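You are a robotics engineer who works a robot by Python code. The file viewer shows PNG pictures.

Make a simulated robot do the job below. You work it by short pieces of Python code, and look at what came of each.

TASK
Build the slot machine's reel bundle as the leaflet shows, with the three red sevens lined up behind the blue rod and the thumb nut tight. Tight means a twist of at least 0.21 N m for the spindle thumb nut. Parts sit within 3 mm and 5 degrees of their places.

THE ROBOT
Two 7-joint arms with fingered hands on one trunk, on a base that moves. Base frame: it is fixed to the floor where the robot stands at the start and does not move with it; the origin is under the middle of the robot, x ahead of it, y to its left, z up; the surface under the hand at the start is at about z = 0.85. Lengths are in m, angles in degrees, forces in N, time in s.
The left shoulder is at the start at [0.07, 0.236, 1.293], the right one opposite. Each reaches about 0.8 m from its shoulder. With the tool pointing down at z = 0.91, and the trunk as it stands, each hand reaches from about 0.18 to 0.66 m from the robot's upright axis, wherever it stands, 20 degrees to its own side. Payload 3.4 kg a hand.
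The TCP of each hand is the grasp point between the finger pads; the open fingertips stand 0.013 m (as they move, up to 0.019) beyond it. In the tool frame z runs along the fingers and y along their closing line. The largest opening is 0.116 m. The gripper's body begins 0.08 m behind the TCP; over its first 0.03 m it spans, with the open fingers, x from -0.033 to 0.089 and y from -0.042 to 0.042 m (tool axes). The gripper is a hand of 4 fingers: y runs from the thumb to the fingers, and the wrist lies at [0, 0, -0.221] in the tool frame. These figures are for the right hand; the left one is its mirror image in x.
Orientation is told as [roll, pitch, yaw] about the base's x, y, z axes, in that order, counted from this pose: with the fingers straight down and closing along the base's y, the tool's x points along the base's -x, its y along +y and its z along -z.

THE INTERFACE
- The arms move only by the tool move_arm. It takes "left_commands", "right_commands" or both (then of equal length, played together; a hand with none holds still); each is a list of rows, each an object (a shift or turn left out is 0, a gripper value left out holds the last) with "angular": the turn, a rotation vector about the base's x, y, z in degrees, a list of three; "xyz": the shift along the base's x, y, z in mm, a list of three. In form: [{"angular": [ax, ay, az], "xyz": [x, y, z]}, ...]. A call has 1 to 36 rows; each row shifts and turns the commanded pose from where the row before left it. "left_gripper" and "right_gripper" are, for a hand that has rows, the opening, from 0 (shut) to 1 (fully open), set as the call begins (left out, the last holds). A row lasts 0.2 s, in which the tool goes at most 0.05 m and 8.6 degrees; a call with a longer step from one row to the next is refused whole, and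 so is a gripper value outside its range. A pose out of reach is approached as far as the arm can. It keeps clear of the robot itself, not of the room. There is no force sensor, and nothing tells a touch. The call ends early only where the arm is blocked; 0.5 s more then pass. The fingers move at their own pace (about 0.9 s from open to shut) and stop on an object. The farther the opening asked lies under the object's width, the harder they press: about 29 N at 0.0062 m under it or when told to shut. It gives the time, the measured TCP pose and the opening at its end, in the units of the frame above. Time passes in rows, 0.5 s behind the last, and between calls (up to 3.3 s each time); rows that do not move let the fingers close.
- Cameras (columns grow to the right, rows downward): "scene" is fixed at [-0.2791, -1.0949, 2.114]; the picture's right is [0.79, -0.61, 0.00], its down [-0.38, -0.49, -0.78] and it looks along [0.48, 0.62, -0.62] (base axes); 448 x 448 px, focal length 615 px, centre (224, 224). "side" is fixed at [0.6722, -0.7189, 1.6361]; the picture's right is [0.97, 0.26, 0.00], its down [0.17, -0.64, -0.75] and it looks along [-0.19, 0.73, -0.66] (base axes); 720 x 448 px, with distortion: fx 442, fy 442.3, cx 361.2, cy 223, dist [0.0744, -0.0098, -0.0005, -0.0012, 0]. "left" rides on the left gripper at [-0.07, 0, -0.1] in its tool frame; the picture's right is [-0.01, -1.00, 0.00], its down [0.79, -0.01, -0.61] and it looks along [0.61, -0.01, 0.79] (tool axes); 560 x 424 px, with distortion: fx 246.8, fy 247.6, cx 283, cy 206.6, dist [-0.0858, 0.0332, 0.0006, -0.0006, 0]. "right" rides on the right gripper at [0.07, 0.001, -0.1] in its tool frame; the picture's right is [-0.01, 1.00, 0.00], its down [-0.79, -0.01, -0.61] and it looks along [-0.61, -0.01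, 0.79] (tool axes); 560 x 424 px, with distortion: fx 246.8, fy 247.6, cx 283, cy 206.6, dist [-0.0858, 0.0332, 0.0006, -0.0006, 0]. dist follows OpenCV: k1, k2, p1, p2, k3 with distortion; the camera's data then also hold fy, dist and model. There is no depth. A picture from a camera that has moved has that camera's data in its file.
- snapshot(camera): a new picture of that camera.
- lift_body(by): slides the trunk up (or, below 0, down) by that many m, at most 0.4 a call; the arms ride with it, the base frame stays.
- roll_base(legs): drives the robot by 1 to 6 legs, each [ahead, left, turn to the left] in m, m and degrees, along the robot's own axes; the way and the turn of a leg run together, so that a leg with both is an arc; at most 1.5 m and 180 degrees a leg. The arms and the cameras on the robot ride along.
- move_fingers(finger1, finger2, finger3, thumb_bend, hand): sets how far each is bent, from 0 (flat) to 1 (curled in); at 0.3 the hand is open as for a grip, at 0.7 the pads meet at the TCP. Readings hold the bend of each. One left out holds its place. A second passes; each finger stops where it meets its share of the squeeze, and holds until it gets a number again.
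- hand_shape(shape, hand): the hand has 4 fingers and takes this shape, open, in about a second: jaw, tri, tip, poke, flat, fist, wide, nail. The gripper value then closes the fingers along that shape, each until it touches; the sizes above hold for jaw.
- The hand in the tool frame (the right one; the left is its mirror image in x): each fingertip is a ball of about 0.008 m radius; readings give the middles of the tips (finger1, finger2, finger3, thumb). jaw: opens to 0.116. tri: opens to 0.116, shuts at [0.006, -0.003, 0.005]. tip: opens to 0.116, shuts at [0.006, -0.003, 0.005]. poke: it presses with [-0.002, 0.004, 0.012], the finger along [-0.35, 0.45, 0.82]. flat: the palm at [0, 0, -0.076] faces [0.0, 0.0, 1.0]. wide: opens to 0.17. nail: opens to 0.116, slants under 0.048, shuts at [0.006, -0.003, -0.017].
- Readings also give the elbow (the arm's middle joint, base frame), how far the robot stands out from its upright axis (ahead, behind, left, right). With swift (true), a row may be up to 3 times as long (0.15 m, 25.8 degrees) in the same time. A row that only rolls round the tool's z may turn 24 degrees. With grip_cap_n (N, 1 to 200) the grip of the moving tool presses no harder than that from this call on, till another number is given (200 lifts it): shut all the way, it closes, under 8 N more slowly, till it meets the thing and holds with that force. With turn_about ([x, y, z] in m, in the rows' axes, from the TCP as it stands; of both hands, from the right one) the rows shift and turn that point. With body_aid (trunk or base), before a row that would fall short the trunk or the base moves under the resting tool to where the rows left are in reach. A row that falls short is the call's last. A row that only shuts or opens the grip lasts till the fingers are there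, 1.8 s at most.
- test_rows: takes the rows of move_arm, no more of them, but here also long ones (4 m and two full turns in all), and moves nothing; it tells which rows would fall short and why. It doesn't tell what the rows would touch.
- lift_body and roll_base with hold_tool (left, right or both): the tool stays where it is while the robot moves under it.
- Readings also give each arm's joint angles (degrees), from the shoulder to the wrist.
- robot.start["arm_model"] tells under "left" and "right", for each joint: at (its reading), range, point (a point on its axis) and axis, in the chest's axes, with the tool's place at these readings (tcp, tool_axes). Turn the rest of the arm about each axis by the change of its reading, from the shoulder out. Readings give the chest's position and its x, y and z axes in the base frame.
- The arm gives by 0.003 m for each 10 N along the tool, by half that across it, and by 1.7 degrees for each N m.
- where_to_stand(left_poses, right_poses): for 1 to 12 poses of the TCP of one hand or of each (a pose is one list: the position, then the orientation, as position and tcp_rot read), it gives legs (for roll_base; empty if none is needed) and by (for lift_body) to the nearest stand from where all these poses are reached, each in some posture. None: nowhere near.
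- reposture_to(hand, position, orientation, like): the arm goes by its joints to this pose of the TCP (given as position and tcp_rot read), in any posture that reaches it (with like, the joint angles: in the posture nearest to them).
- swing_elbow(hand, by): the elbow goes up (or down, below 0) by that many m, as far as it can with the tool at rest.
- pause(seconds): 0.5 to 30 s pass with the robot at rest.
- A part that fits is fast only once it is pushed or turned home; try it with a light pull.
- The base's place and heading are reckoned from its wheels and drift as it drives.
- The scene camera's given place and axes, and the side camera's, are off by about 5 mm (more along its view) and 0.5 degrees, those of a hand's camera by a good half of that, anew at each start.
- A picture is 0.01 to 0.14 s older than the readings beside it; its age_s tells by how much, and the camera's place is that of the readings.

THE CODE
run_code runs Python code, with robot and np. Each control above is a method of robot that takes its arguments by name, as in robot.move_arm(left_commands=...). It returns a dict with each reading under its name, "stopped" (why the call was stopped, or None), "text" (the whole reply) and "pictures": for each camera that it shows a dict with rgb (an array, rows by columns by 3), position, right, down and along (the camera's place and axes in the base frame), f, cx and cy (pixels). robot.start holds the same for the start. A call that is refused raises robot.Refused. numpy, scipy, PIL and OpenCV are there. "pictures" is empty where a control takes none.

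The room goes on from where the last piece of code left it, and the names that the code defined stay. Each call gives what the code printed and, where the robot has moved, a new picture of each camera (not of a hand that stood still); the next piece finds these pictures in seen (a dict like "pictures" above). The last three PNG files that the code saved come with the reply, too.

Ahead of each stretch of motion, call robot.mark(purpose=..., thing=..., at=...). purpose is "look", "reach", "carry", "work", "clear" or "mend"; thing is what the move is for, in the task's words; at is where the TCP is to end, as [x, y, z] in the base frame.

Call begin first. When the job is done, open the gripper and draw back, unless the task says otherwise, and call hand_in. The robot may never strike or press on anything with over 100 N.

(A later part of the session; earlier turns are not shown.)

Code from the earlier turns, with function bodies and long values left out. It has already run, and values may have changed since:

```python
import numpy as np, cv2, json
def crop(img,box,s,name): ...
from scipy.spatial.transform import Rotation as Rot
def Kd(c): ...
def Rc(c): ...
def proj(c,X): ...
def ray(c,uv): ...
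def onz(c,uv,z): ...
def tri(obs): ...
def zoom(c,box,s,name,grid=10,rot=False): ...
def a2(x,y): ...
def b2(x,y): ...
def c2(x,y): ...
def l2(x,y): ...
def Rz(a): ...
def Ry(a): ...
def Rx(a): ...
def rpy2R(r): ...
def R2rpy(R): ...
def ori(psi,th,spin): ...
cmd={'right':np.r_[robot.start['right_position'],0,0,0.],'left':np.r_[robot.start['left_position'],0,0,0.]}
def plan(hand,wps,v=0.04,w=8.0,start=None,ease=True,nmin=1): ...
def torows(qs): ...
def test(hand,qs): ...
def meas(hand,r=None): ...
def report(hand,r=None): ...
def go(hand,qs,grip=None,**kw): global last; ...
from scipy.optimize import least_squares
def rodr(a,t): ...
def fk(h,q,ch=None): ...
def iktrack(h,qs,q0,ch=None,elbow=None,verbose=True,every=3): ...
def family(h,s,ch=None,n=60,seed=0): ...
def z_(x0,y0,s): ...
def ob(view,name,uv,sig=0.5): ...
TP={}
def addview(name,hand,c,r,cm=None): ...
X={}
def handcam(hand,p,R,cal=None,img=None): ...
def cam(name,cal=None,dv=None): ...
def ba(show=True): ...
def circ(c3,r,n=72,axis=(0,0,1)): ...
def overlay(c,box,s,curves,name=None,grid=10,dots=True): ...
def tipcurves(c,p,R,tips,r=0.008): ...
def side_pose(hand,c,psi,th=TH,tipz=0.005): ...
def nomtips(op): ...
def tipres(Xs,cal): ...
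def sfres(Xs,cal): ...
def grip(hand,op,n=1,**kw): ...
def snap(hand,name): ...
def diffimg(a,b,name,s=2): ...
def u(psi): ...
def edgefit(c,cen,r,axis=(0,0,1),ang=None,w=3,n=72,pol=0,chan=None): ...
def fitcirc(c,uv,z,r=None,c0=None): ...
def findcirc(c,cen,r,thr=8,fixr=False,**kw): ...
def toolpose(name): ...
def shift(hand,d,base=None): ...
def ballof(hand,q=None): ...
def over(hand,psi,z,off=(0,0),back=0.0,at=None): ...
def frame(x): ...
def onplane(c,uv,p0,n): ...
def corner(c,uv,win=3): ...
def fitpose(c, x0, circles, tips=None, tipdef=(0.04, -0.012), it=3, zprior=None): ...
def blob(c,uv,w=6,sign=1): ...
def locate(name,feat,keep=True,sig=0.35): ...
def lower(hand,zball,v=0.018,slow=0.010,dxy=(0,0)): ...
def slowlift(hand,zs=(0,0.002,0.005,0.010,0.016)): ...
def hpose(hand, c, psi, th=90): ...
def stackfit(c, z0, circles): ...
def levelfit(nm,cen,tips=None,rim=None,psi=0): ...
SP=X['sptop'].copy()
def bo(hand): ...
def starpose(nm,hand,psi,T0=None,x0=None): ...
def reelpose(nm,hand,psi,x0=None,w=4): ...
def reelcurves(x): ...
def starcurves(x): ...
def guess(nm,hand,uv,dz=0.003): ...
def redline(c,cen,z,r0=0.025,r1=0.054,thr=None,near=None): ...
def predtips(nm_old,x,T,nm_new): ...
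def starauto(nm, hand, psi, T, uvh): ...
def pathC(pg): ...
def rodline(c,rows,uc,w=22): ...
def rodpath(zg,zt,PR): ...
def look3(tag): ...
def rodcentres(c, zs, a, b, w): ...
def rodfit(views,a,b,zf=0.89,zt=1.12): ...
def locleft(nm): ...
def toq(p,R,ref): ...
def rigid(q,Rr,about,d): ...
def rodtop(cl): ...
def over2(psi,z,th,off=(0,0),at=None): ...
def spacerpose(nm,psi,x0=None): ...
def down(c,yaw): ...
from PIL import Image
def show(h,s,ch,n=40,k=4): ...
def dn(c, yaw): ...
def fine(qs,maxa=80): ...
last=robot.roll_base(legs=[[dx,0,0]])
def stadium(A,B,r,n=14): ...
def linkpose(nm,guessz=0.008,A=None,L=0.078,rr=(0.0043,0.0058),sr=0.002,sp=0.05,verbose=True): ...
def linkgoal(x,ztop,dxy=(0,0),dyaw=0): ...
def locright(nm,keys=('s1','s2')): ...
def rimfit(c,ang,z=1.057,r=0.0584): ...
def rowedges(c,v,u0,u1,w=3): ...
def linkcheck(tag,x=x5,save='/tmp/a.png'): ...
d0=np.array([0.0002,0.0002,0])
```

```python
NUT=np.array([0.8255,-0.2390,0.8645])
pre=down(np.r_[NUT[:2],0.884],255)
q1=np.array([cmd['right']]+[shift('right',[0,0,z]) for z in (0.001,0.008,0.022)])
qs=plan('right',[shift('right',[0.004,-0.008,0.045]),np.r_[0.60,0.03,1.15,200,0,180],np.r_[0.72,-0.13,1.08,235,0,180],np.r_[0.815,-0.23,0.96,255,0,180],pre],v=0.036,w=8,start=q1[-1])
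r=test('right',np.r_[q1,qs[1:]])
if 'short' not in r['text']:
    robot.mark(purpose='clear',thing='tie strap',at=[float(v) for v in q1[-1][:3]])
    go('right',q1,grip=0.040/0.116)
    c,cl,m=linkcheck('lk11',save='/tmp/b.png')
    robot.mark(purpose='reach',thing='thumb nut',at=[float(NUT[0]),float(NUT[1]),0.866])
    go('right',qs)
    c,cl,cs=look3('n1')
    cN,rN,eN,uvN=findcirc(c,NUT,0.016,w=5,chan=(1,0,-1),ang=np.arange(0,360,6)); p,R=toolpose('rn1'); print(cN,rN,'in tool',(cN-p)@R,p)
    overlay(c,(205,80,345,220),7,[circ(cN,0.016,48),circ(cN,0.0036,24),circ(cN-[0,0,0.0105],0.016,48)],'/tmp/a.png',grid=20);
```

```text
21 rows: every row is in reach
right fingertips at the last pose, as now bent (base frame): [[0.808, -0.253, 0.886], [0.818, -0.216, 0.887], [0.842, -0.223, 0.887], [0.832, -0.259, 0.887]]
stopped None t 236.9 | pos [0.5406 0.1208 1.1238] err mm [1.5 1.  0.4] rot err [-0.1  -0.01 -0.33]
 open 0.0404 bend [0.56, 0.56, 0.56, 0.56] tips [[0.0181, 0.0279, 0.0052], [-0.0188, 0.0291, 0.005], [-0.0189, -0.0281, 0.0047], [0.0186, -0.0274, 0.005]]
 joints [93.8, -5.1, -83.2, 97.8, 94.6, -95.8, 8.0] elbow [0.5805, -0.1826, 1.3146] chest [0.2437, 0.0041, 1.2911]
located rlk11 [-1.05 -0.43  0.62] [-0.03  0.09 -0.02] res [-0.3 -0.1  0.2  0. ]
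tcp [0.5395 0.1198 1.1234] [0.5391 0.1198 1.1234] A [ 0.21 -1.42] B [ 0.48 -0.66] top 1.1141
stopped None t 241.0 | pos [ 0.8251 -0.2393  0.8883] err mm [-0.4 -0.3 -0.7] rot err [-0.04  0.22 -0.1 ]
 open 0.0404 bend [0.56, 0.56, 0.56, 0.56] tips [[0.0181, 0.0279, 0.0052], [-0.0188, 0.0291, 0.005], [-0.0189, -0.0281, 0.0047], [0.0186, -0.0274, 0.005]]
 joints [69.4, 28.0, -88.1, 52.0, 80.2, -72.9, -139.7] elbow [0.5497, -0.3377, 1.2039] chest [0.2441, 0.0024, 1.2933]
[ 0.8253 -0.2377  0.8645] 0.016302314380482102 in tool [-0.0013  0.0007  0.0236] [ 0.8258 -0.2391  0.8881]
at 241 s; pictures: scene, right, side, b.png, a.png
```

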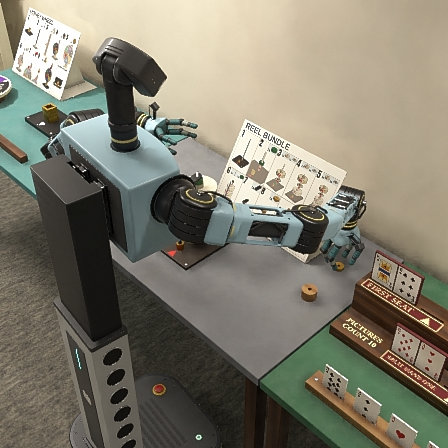

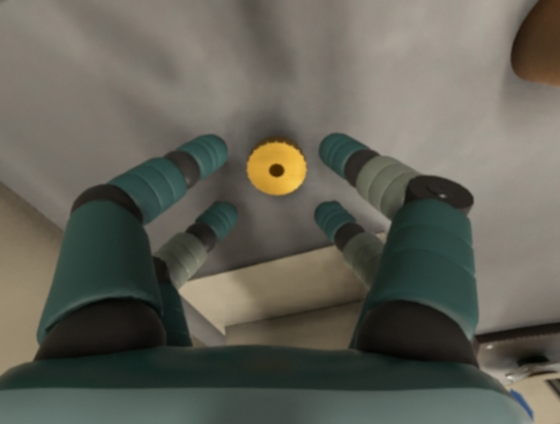

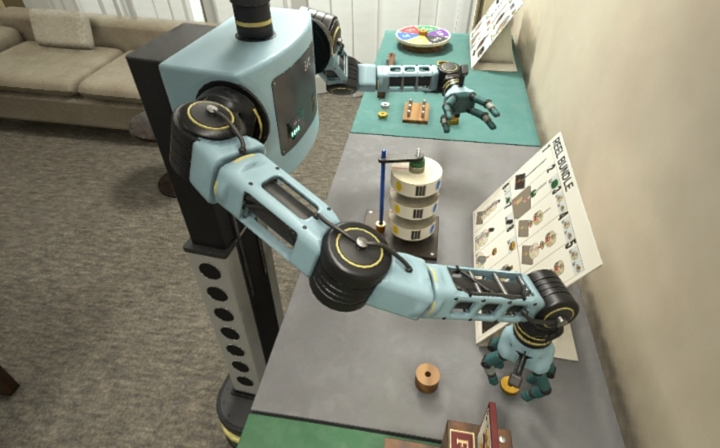

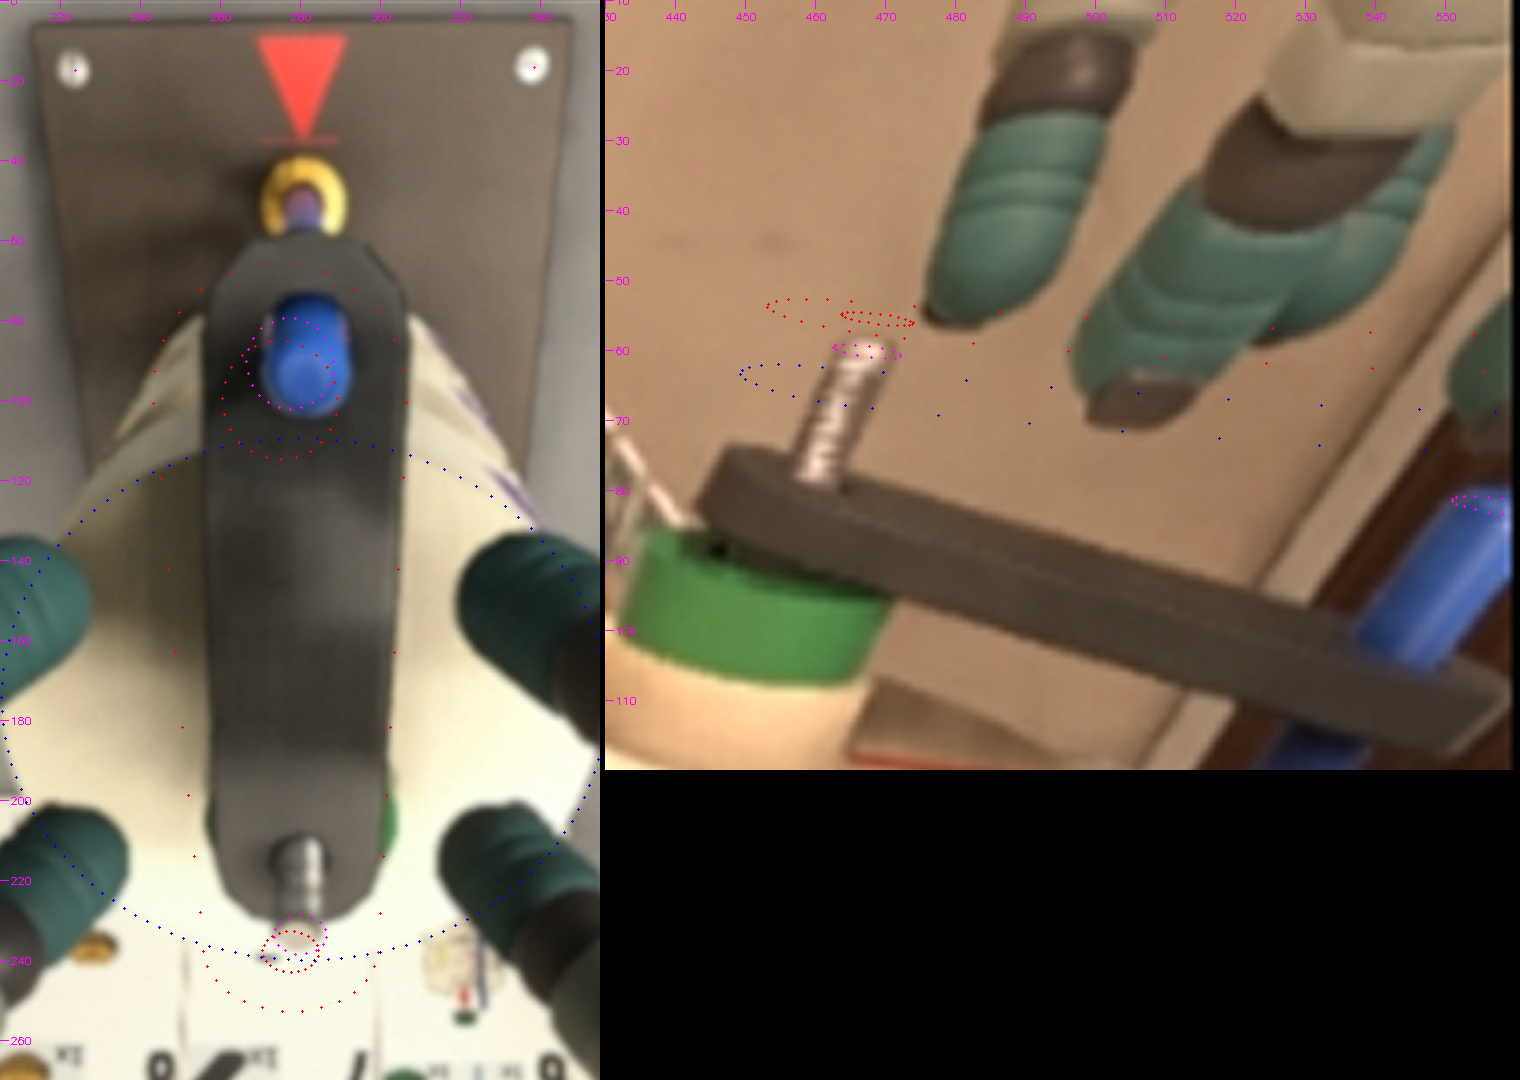

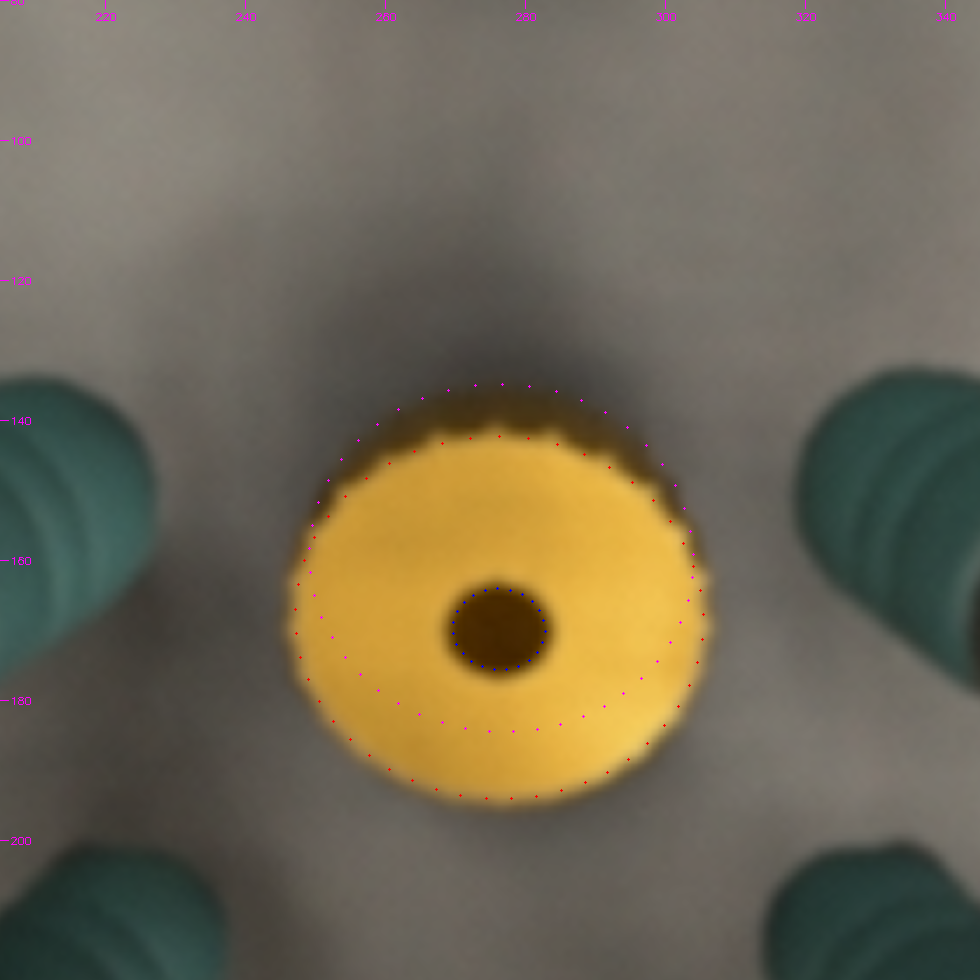

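```python
dxy=R@np.array([-0.0012,0.0004,0]); dxy[2]=0
go('right',np.array([cmd['right']]+[shift('right',dxy+[0,0,-z]) for z in (0.007,0.014,0.019,0.0222)]))
c=snap('right','rn2')
grip('right',0.0,n=1,grip_cap_n=10)
c=snap('right','rn3')
def nutpose(nm,gz=0.002,r0=0.0163,x0=None,verbose=True,ang=None):
    c=cam(nm); p,R=toolpose(nm); x=np.array([0,0.0005,gz]) if x0 is None else np.array(x0,float)
    ang=np.arange(0,360,5) if ang is None else ang
    for it in range(4):
        m=p+R@x; uv,s=edgefit(c,m,r0,w=5 if it==0 else 2.5,chan=(1,0,-1),ang=ang,pol=-1); uv=uv[s>20]
        uh,s=edgefit(c,m,0.0039,w=5 if it==0 else 2.5,chan=(1,0,-1),n=24,pol=1); uh=uh[s>15]
        def res(y):
            m=p+R@y[:3]; out=[(np.linalg.norm(onz(c,uv,m[2])-m,axis=1)-r0)/0.0003]
            if len(uh): out.append((np.linalg.norm(onz(c,uh,m[2])-m,axis=1)-y[3])/0.00015)
            return np.r_[np.concatenate(out),(y[2]-gz)/0.0007,(y[3]-0.0039)/0.001]
        f=least_squares(res,np.r_[x,0.0039],x_scale=1e-3,loss='cauchy'); x=f.x[:3]
    if verbose: print(nm,'nut top in tool mm',np.round(x*1000,2),'hole r',round(f.x[3]*1000,2),'world',p+R@x,len(uv),len(uh),np.median(np.abs(f.fun)).round(2))
    return x
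nutpose('rn1',0.0236); nutpose('rn2'); nutpose('rn3')
im=Image.new('RGB',(1400,700))
for i,n in enumerate(['rn2','rn3']): im.paste(Image.fromarray(zoom(cam(n),(205,110,345,250),5,None,grid=20)),(700*i,0))
im.save('/tmp/a.png')
```

```text
stopped None t 242.3 | pos [ 0.8246 -0.2369  0.8656] err mm [-0.8  0.8 -1.2] rot err [-0.07  0.12 -0.3 ]
 open 0.0404 bend [0.56, 0.56, 0.56, 0.56] tips [[0.0181, 0.0279, 0.0052], [-0.0188, 0.0291, 0.005], [-0.0189, -0.0281, 0.0047], [0.0186, -0.0274, 0.005]]
 joints [67.3, 25.2, -87.9, 47.2, 79.8, -70.6, -141.3] elbow [0.5506, -0.3247, 1.1969] chest [0.2442, 0.0024, 1.2933]
stopped None t 244.0 | pos [ 0.8245 -0.2366  0.8657] err mm [-0.9  1.1 -1.1] rot err [-0.07  0.12 -0.3 ]
 open 0.0096 bend [0.66, 0.68, 0.67, 0.65] tips [[0.0192, 0.013, 0.0039], [-0.0192, 0.0094, 0.0063], [-0.0196, -0.0121, 0.005], [0.018, -0.0161, 0.0042]]
 joints [67.3, 25.2, -87.9, 47.2, 79.8, -70.6, -141.3] elbow [0.5506, -0.3247, 1.1969] chest [0.2441, 0.0026, 1.2933]
rn1 nut top in tool mm [-1.33  0.71 23.61] hole r 4.03 world [ 0.8254 -0.2377  0.8645] 72 24 0.25
rn2 nut top in tool mm [1.17 0.39 2.  ] hole r 4.12 world [ 0.825  -0.2383  0.8637] 72 24 0.26
rn3 nut top in tool mm [ 0.22 -0.08  1.55] hole r 4.07 world [ 0.8256 -0.2372  0.8642] 71 24 0.31
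at 244 s; pictures: scene, right, side, a.png
```

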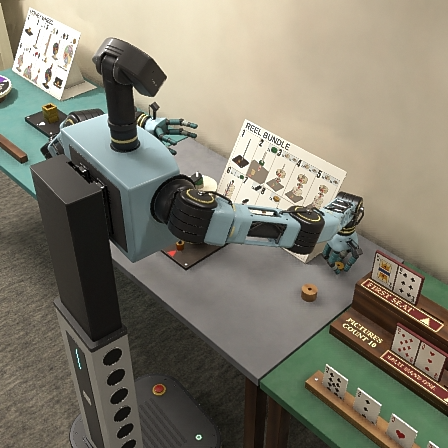

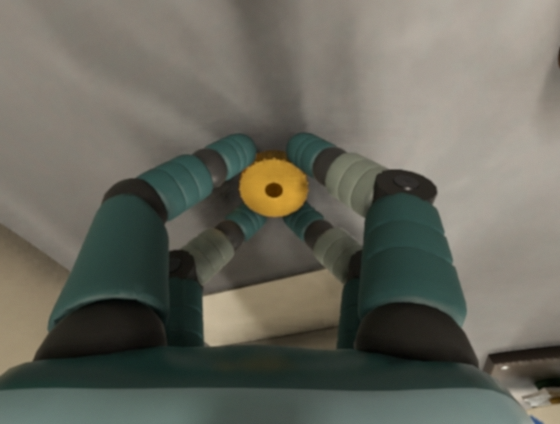

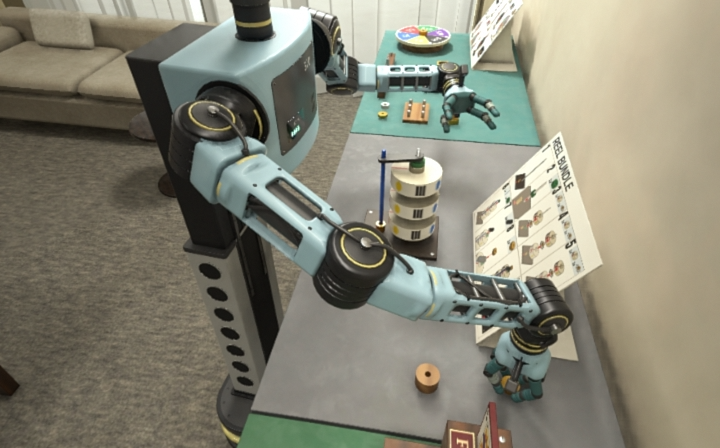

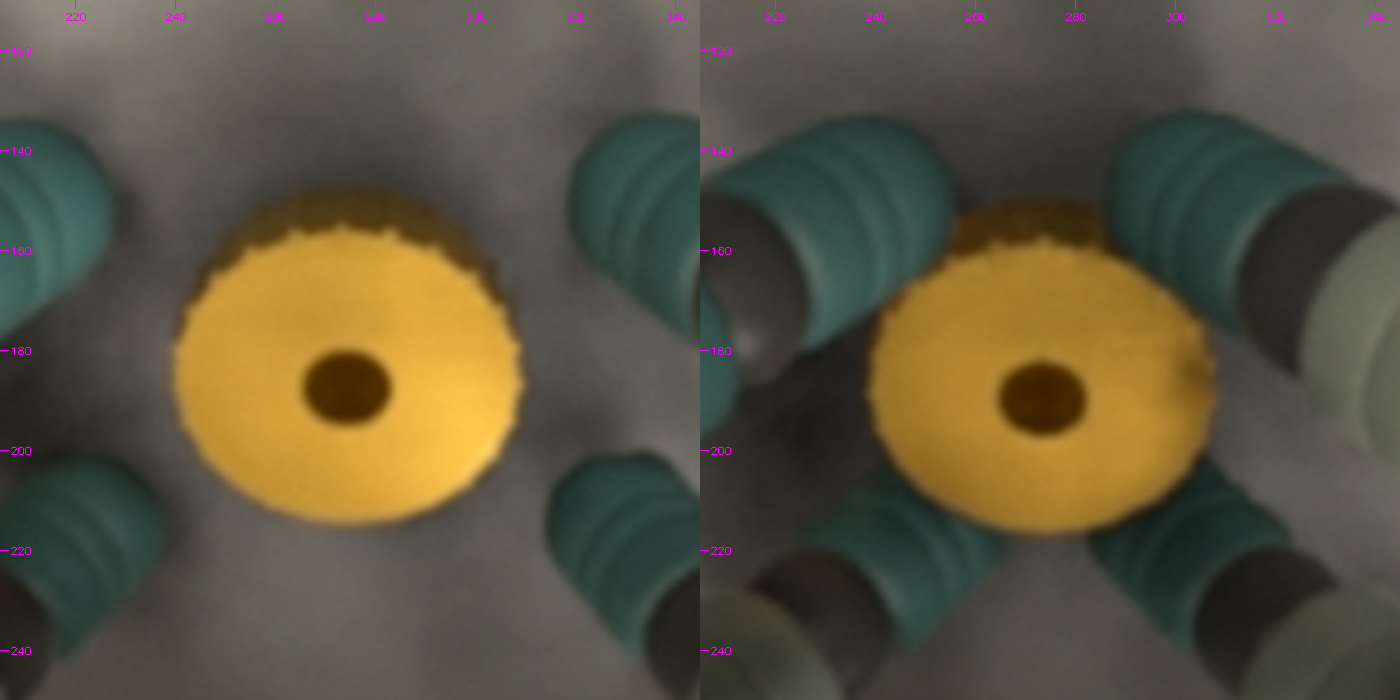

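```python
g=np.r_[SP[:2]+[0.0001,-0.0008],1.1320,347,0,180]
robot.mark(purpose='carry',thing='thumb nut',at=[float(v) for v in g[:3]])
slowlift('right',zs=(0,0.003,0.009,0.017))
c=snap('right','rn4'); xn=nutpose('rn4')
qs=plan('right',[shift('right',[-0.004,0.002,0.04]),np.r_[0.74,-0.14,1.07,285,0,180],np.r_[0.62,0.05,1.152,330,0,180],np.r_[g[:2]+[0.003,-0.008],1.148,346,0,180],g],v=0.03,w=7)
turn=[g+np.r_[0,0,0,-a_,0,0] for a_ in (82,164,246,329)]
r=robot.test_rows(right_commands=torows(np.r_[qs,turn])); print(len(qs),r['text'])
if 'short' not in r['text'] and abs(xn[2]-0.0016)<0.0015:
    go('right',qs); print(last['right joints allow a turn about the tool\'s z of'])
    c,cl,cs=look3('n5'); xn=nutpose('rn5')
```

```text
stopped None t 245.1 | pos [ 0.8259 -0.238   0.8836] err mm [ 0.5 -0.3 -0.2] rot err [-0.07  0.12 -0.3 ]
 open 0.0089 bend [0.69, 0.71, 0.7, 0.66] tips [[0.0186, 0.0099, 0.0041], [-0.019, 0.0071, 0.004], [-0.0188, -0.0085, 0.0037], [0.0192, -0.0123, 0.0037]]
 joints [68.7, 27.2, -87.5, 50.9, 79.5, -72.5, -139.8] elbow [0.5494, -0.3355, 1.2011] chest [0.2444, 0.0023, 1.2933]
rn4 nut top in tool mm [ 0.07 -1.07  1.47] hole r 4.18 world [ 0.8274 -0.2384  0.8815] 62 24 0.49
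22 every row is in reach
right fingertips at the last pose, as now bent (base frame): [[0.599, 0.122, 1.128], [0.562, 0.113, 1.128], [0.557, 0.129, 1.128], [0.593, 0.143, 1.128]]
stopped None t 249.9 | pos [0.5791 0.1266 1.1315] err mm [ 0.9  1.5 -0.5] rot err [ 0.03 -0.31 -0.3 ]
 open 0.008 bend [0.69, 0.71, 0.7, 0.66] tips [[0.0194, 0.0088, 0.0035], [-0.0186, 0.0058, 0.0032], [-0.0188, -0.0085, 0.0037], [0.0192, -0.0123, 0.0037]]
 joints [93.6, -5.6, -82.4, 90.2, 93.2, -97.1, -160.5] elbow [0.5799, -0.181, 1.3137] chest [0.2441, 0.0029, 1.2946]
[350.0, -10.0]
rn5 nut top in tool mm [-0.69 -1.59  2.23] hole r 3.9 world [0.5785 0.1272 1.1291] 32 0 0.47
at 250 s; pictures: scene, right, side
```

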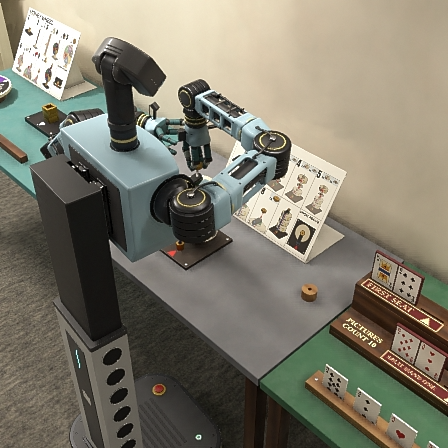

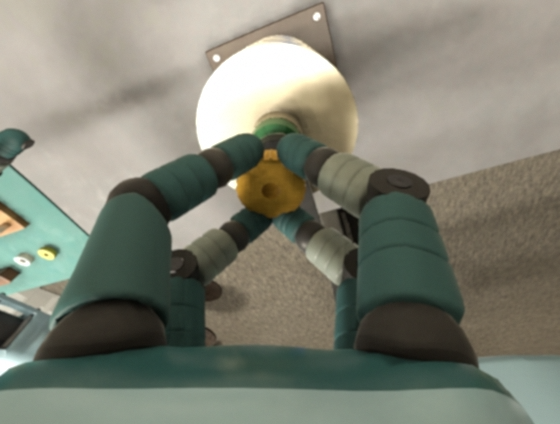

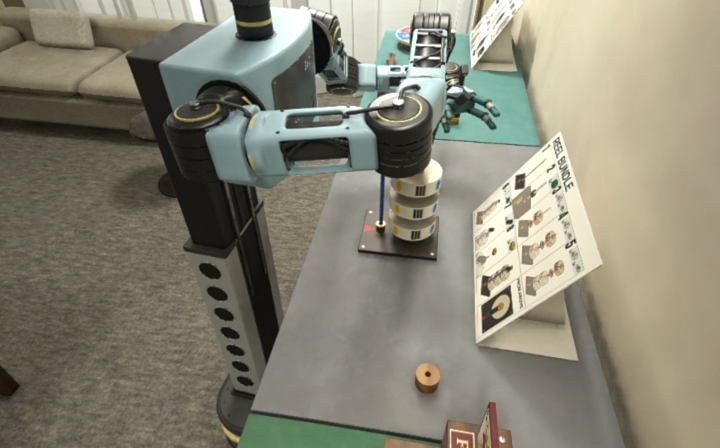

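```python
c=locright('rn5',('s3','s4')); p,R=toolpose('rn5'); print(p,cmd['right'][:3],Rot.from_matrix(R@ori(*cmd['right'][3:]).T).as_rotvec(degrees=True))
nt=p+R@xn; print('nut top',nt)
TP['ln5']=('left',)+toolpose('lroll'); cl=cam('ln5')
cv=[np.r_[circ(nt,0.016,48),circ(nt,0.004,20)],circ(nt-[0,0,0.0095],0.016,48),circ(X['sptop'],0.004,16),circ(np.r_[SP[:2],1.057],0.0584,120)]
a_=overlay(c,(190,20,365,240),4.5,cv,grid=20); b_=overlay(cl,(430,0,530,110),8,cv)
im=Image.new('RGB',(1600,990)); im.paste(Image.fromarray(a_),(0,0)); im.paste(Image.fromarray(b_),(795,0)); im.save('/tmp/a.png')
```

```text
located rn5 [-0.43 -0.32  0.2 ] [-0.02  0.03 -0.02] res [-0.1 -0.   0.2  0.1]
[0.5784 0.1251 1.1315] [0.5782 0.1251 1.132 ] [-0.0062 -0.3066 -0.2694]
nut top [0.5781 0.1268 1.1293]
at 250 s; pictures: a.png
```

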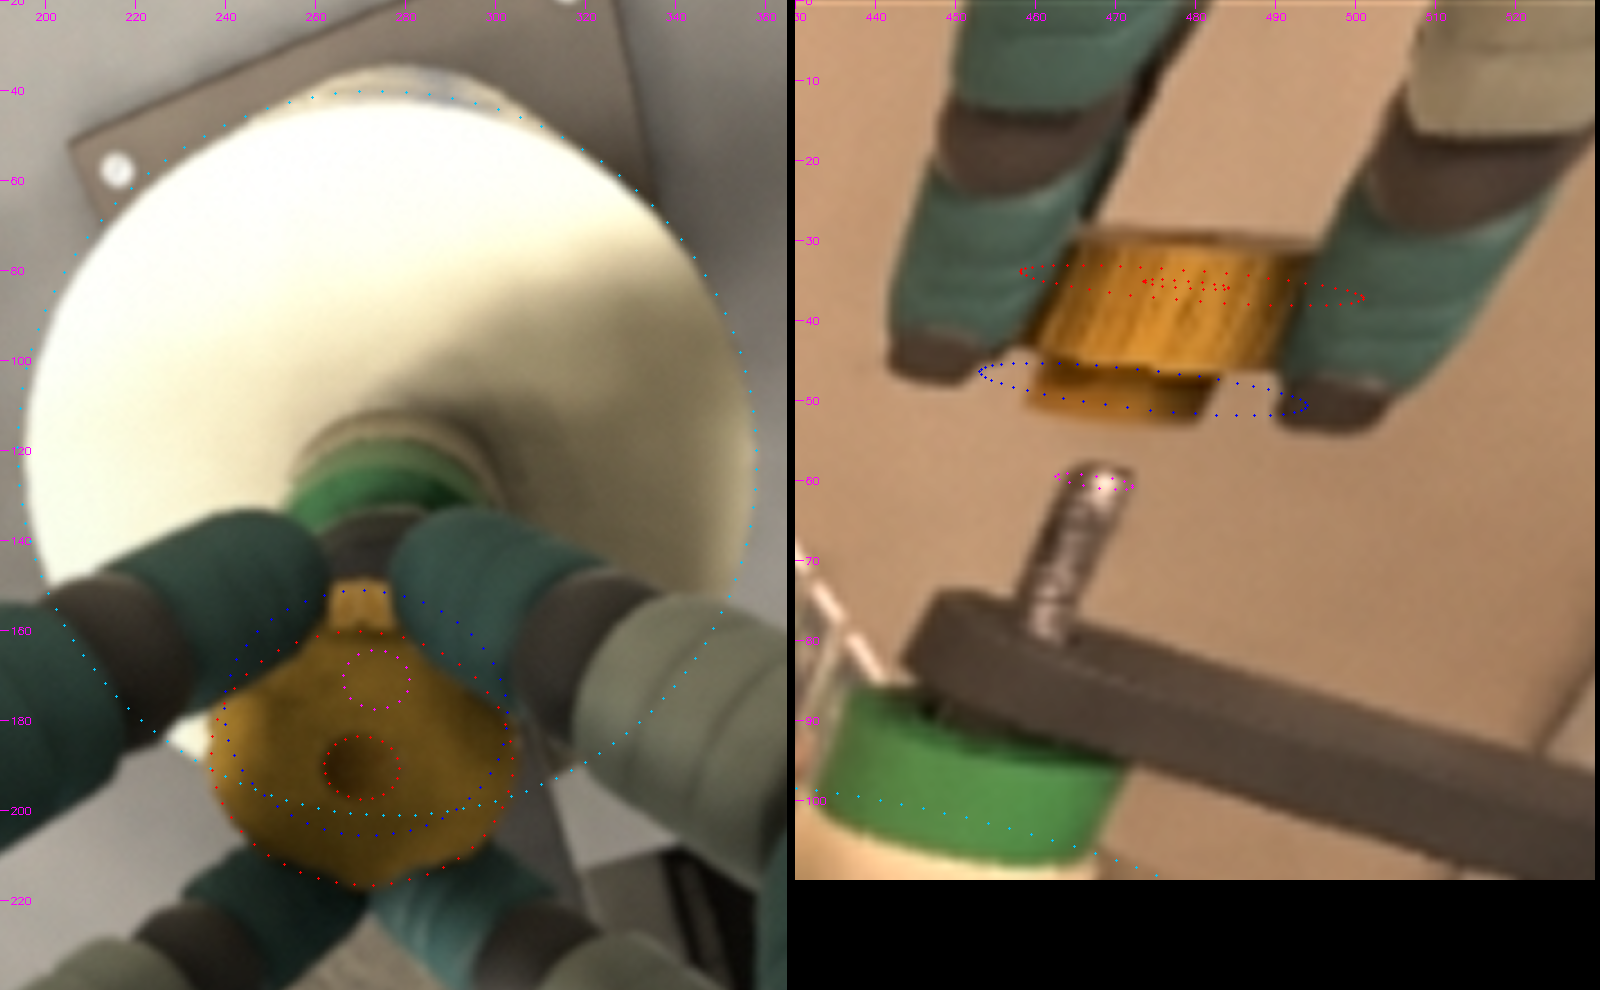

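```python
print(last['left_position'],last['left_tcp_rot'],toolpose('lroll')[0])
tips=np.array(last['right_fingertips']); TW=p+tips@R.T
def sph(c,q,r=0.008): return circ(q,r,24,axis=q-c['position'])
# left camera re-aimed on stud tip, screws
cl=locate('ln5',{'s3':blob(cl,(348,264),4),'s4':blob(cl,(355.5,203.2),3),'sptop':(468.2,60.0)},keep=False)
hc=findcirc(c,nt,0.004,thr=3,w=3,pol=1); print('hole',hc[:2],proj(c,hc[0]))
uvh=proj(c,hc[0])[0]
Pn,e=tri([(c,uvh),(cl,np.array([479.5,29.8]))]); print('nut top by two cameras',Pn,e,(Pn-p)@R)
cv=[np.r_[circ(Pn,0.0158,48),circ(Pn,0.004,20)],np.r_[circ(Pn-[0,0,0.0104],0.0158,48),circ(Pn-[0,0,0.016],0.009,30)],circ(X['sptop'],0.004,16)]
a_=overlay(c,(215,115,330,240),7,cv+[np.concatenate([sph(c,q) for q in TW])],grid=20); b_=overlay(cl,(435,10,515,85),10,cv+[np.concatenate([sph(cl,q) for q in TW])])
im=Image.new('RGB',(1620,880)); im.paste(Image.fromarray(a_),(0,0)); im.paste(Image.fromarray(b_),(810,0)); im.save('/tmp/a.png')
```

```text
[0.6777, 0.3403, 1.0791] [-2.5, -85.1, -65.1] [0.6775 0.3407 1.0794]
located ln5 [ 0.2  -0.26 -0.29] [0.01 0.06 0.05] res [ 0.3  0.1 -0.  -0.2 -0.2 -0. ]
hole (array([0.5784, 0.1271, 1.1293]), np.float64(0.004109195073395318)) [[269.7771 190.2986]]
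nut top by two cameras [0.5802 0.1264 1.1328] [array([0. , 0.7]), array([-0.5,  0.2])] [ 0.0015 -0.0016 -0.0013]
at 250 s; pictures: a.png
```

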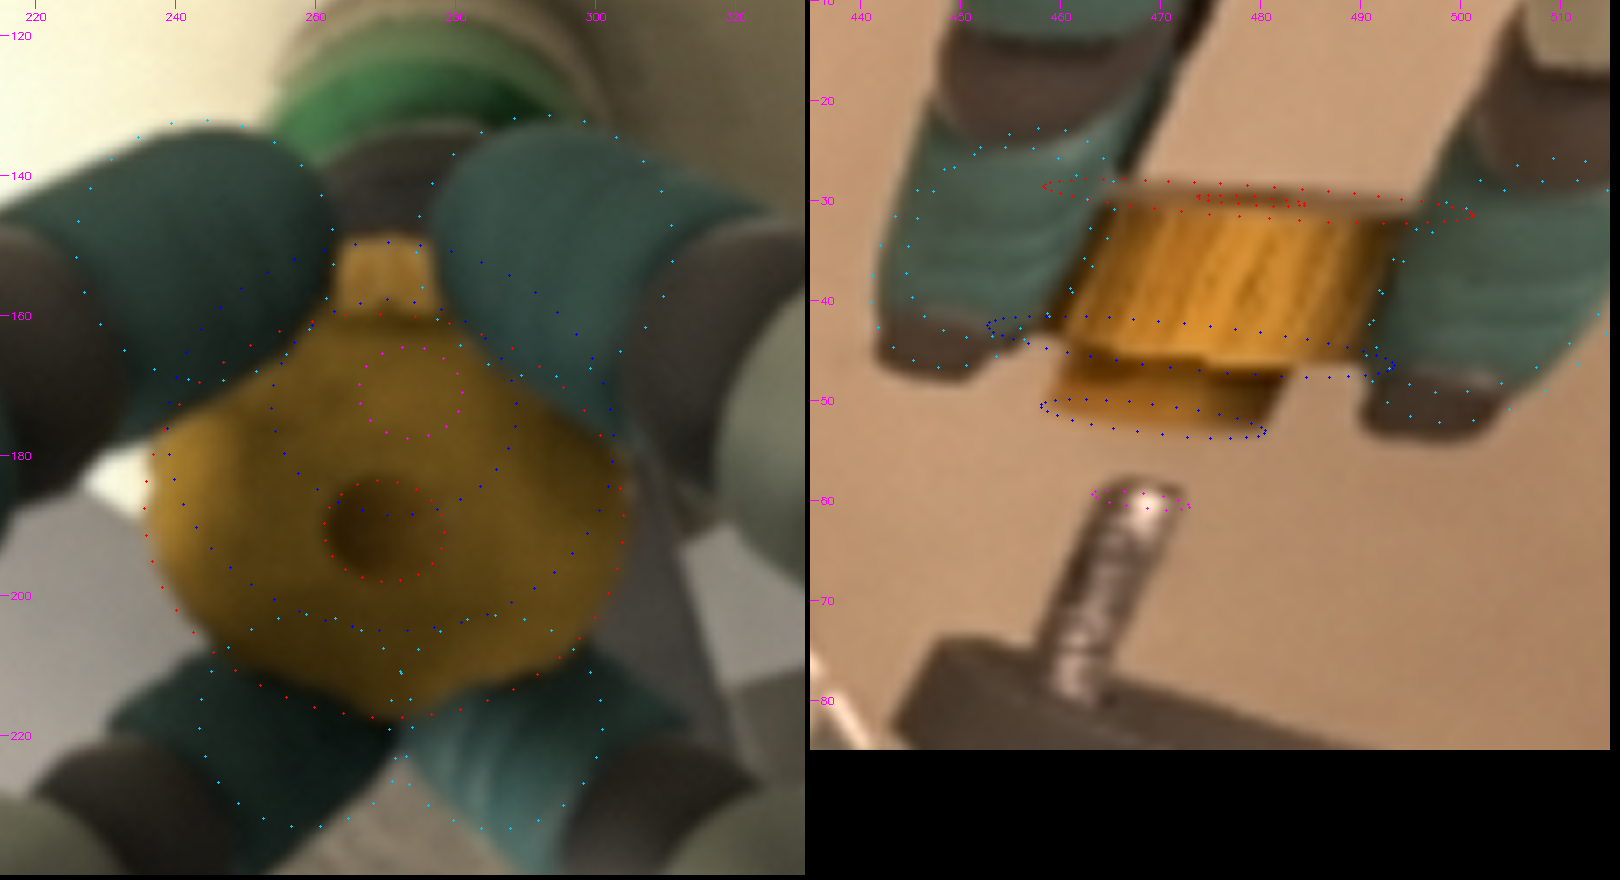

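```python
d0=np.array([-0.0017,-0.0009,0])
go('right',np.array([cmd['right']]+[shift('right',d0*f+[0,0,-z]) for f,z in ((0.7,0.002),(1,0.004),(1,0.006),(1,0.0075),(1,0.0085))]))
def nutview(tag,ztop,cen=None,save='/tmp/a.png'):
    c,cl,cs=look3(tag); TP['l'+tag]=('left',)+toolpose('ln5'); cl=cam('l'+tag)
    Pn=np.r_[SP[:2] if cen is None else cen,ztop]
    cv=[np.r_[circ(Pn,0.0158,48),circ(Pn,0.004,20)],np.r_[circ(Pn-[0,0,0.0104],0.0158,48),circ(Pn-[0,0,0.016],0.009,30)],circ(X['sptop'],0.004,16)]
    a_=overlay(c,(215,115,330,240),6,cv,grid=20); b_=overlay(cl,(425,20,525,115),8,cv)
    im=Image.new('RGB',(1500,760)); im.paste(Image.fromarray(a_),(0,0)); im.paste(Image.fromarray(b_),(695,0)); im.save(save)
    return c,cl
c,cl=nutview('n6',1.1243)
```

```text
stopped None t 251.2 | pos [0.5757 0.1265 1.1234] err mm [-0.8  2.3 -0.1] rot err [ 0.03 -0.31 -0.3 ]
 open 0.008 bend [0.69, 0.71, 0.7, 0.66] tips [[0.0194, 0.0088, 0.0035], [-0.0186, 0.0058, 0.0032], [-0.0188, -0.0085, 0.0037], [0.0192, -0.0123, 0.0037]]
 joints [92.7, -5.3, -83.3, 91.3, 92.4, -96.3, -159.9] elbow [0.5785, -0.181, 1.3092] chest [0.2441, 0.0033, 1.2945]
at 251 s; pictures: scene, right, side, a.png
```

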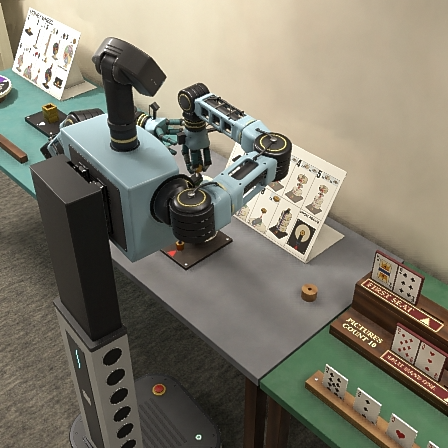

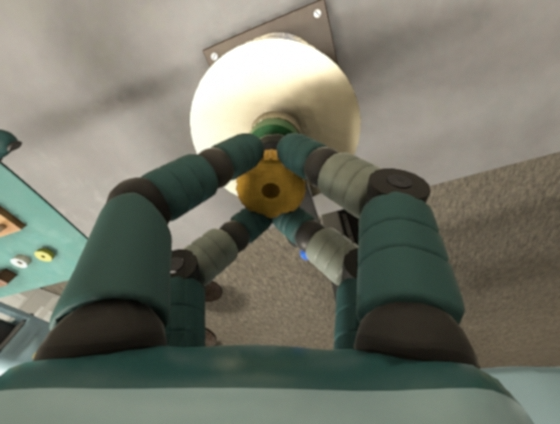

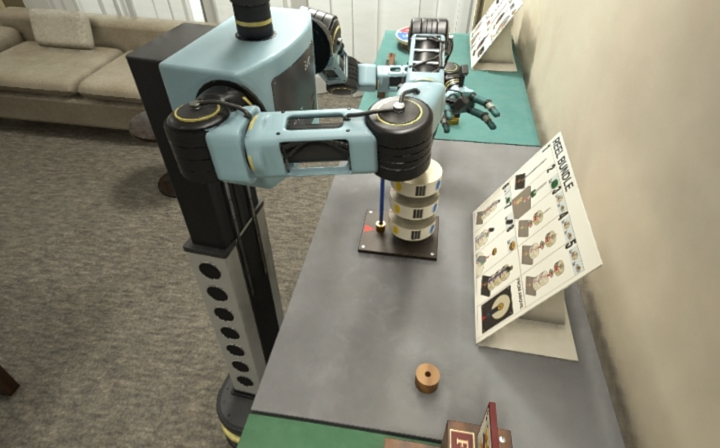

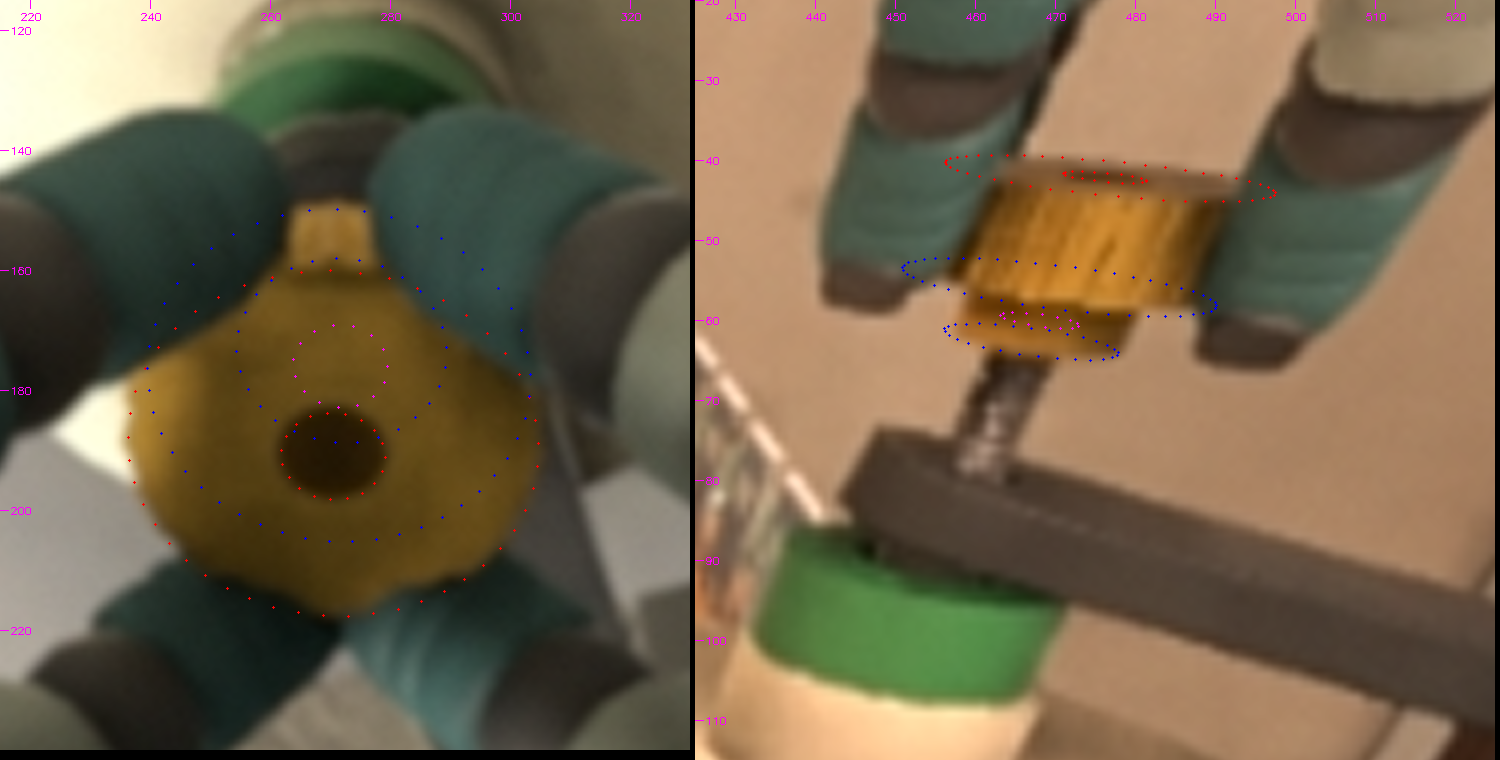

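```python
d0=np.array([0.0008,0,0])
go('right',np.array([cmd['right']]+[shift('right',d0+[0,0,-z]) for z in (0.0008,0.0018,0.0028)]))
c,cl=nutview('n7',1.1243-0.0028)
```

```text
stopped None t 252.0 | pos [0.5778 0.1262 1.1215] err mm [0.5 2.  0.8] rot err [ 0.03 -0.31 -0.3 ]
 open 0.0079 bend [0.69, 0.71, 0.7, 0.66] tips [[0.0194, 0.0088, 0.0035], [-0.0186, 0.0058, 0.0032], [-0.0188, -0.0085, 0.0037], [0.0192, -0.0123, 0.0037]]
 joints [92.5, -5.3, -83.5, 91.0, 92.2, -96.1, -160.2] elbow [0.5827, -0.1812, 1.3082] chest [0.2438, 0.0032, 1.2945]
at 252 s; pictures: scene, side, a.png
```

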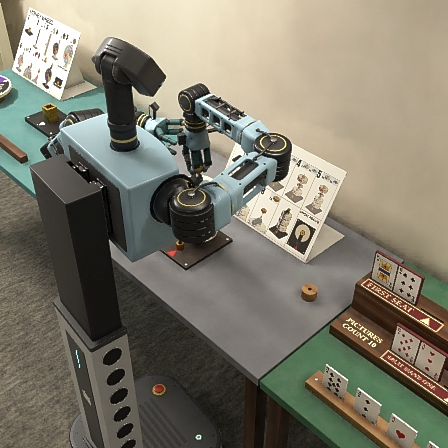

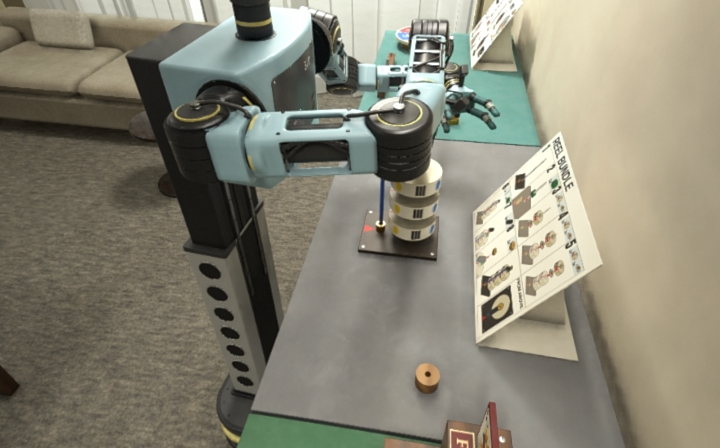

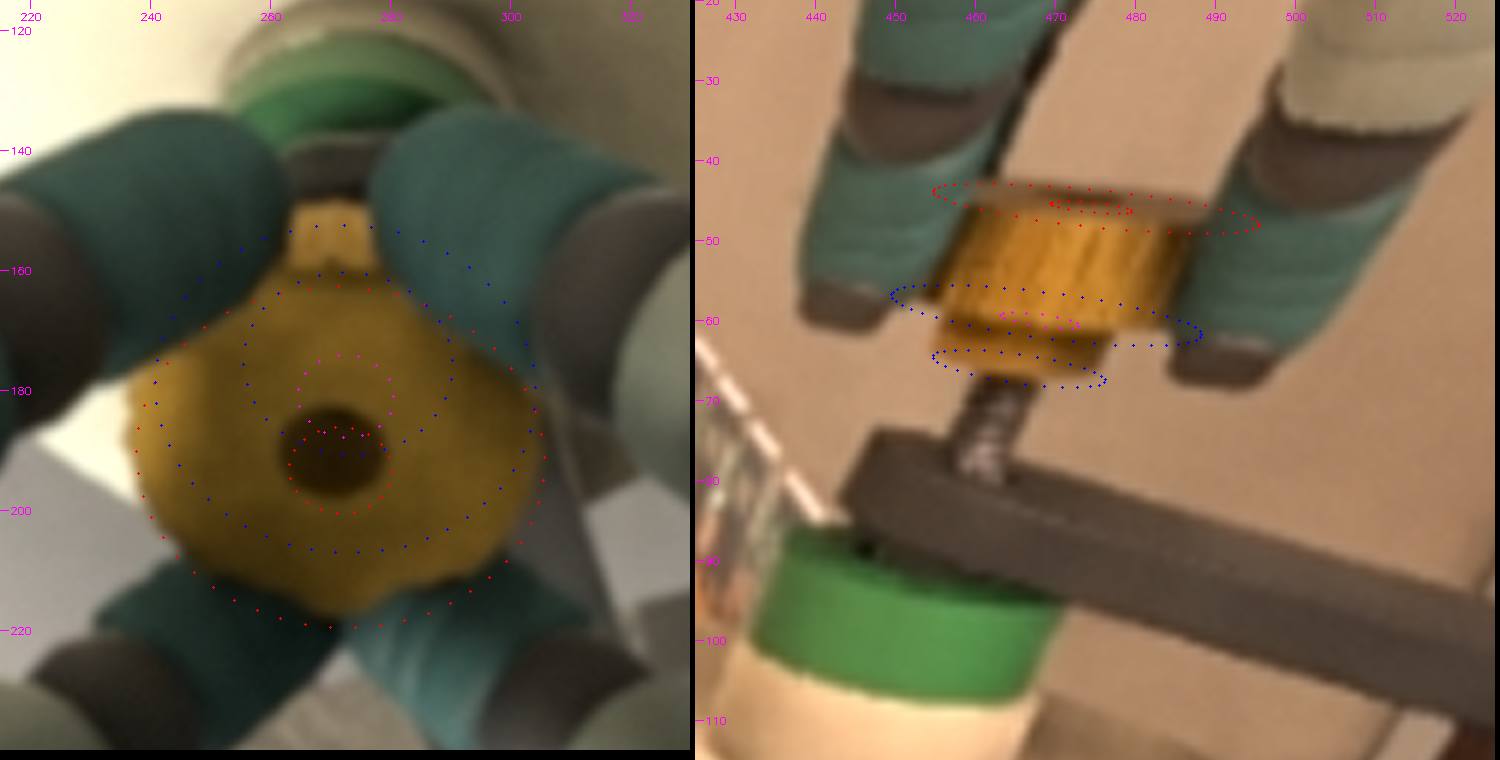

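```python
ecc=np.array([0.0014,-0.0015,0])
def screwpath(q0,ang,dz,ecc,step=8.3):
    n=int(np.ceil(abs(ang)/step)); ax=q0[:3]+ori(*q0[3:])@ecc
    return np.array([np.r_[ax+[0,0,dz*k/n]-ori(q0[3]+ang*k/n,0,180)@ecc,q0[3]+ang*k/n,0,180] for k in range(n+1)])
qs=screwpath(cmd['right'],-180,-0.0007,ecc)
robot.mark(purpose='work',thing='thumb nut',at=[float(v) for v in qs[-1][:3]])
go('right',qs)
c,cl=nutview('n8',1.1215)
```

```text
stopped None t 256.9 | pos [0.5798 0.1267 1.1208] err mm [-0.9  0.2  0.8] rot err [-0.42  0.41 -0.1 ]
 open 0.008 bend [0.69, 0.71, 0.7, 0.66] tips [[0.0194, 0.0088, 0.0035], [-0.0195, 0.0048, 0.0028], [-0.0181, -0.0083, 0.0047], [0.0195, -0.0118, 0.0033]]
 joints [95.3, -5.7, -85.7, 89.0, 95.5, -94.0, 18.4] elbow [0.5809, -0.1777, 1.3182] chest [0.2431, 0.0031, 1.294]
at 257 s; pictures: scene, right, side, a.png
```

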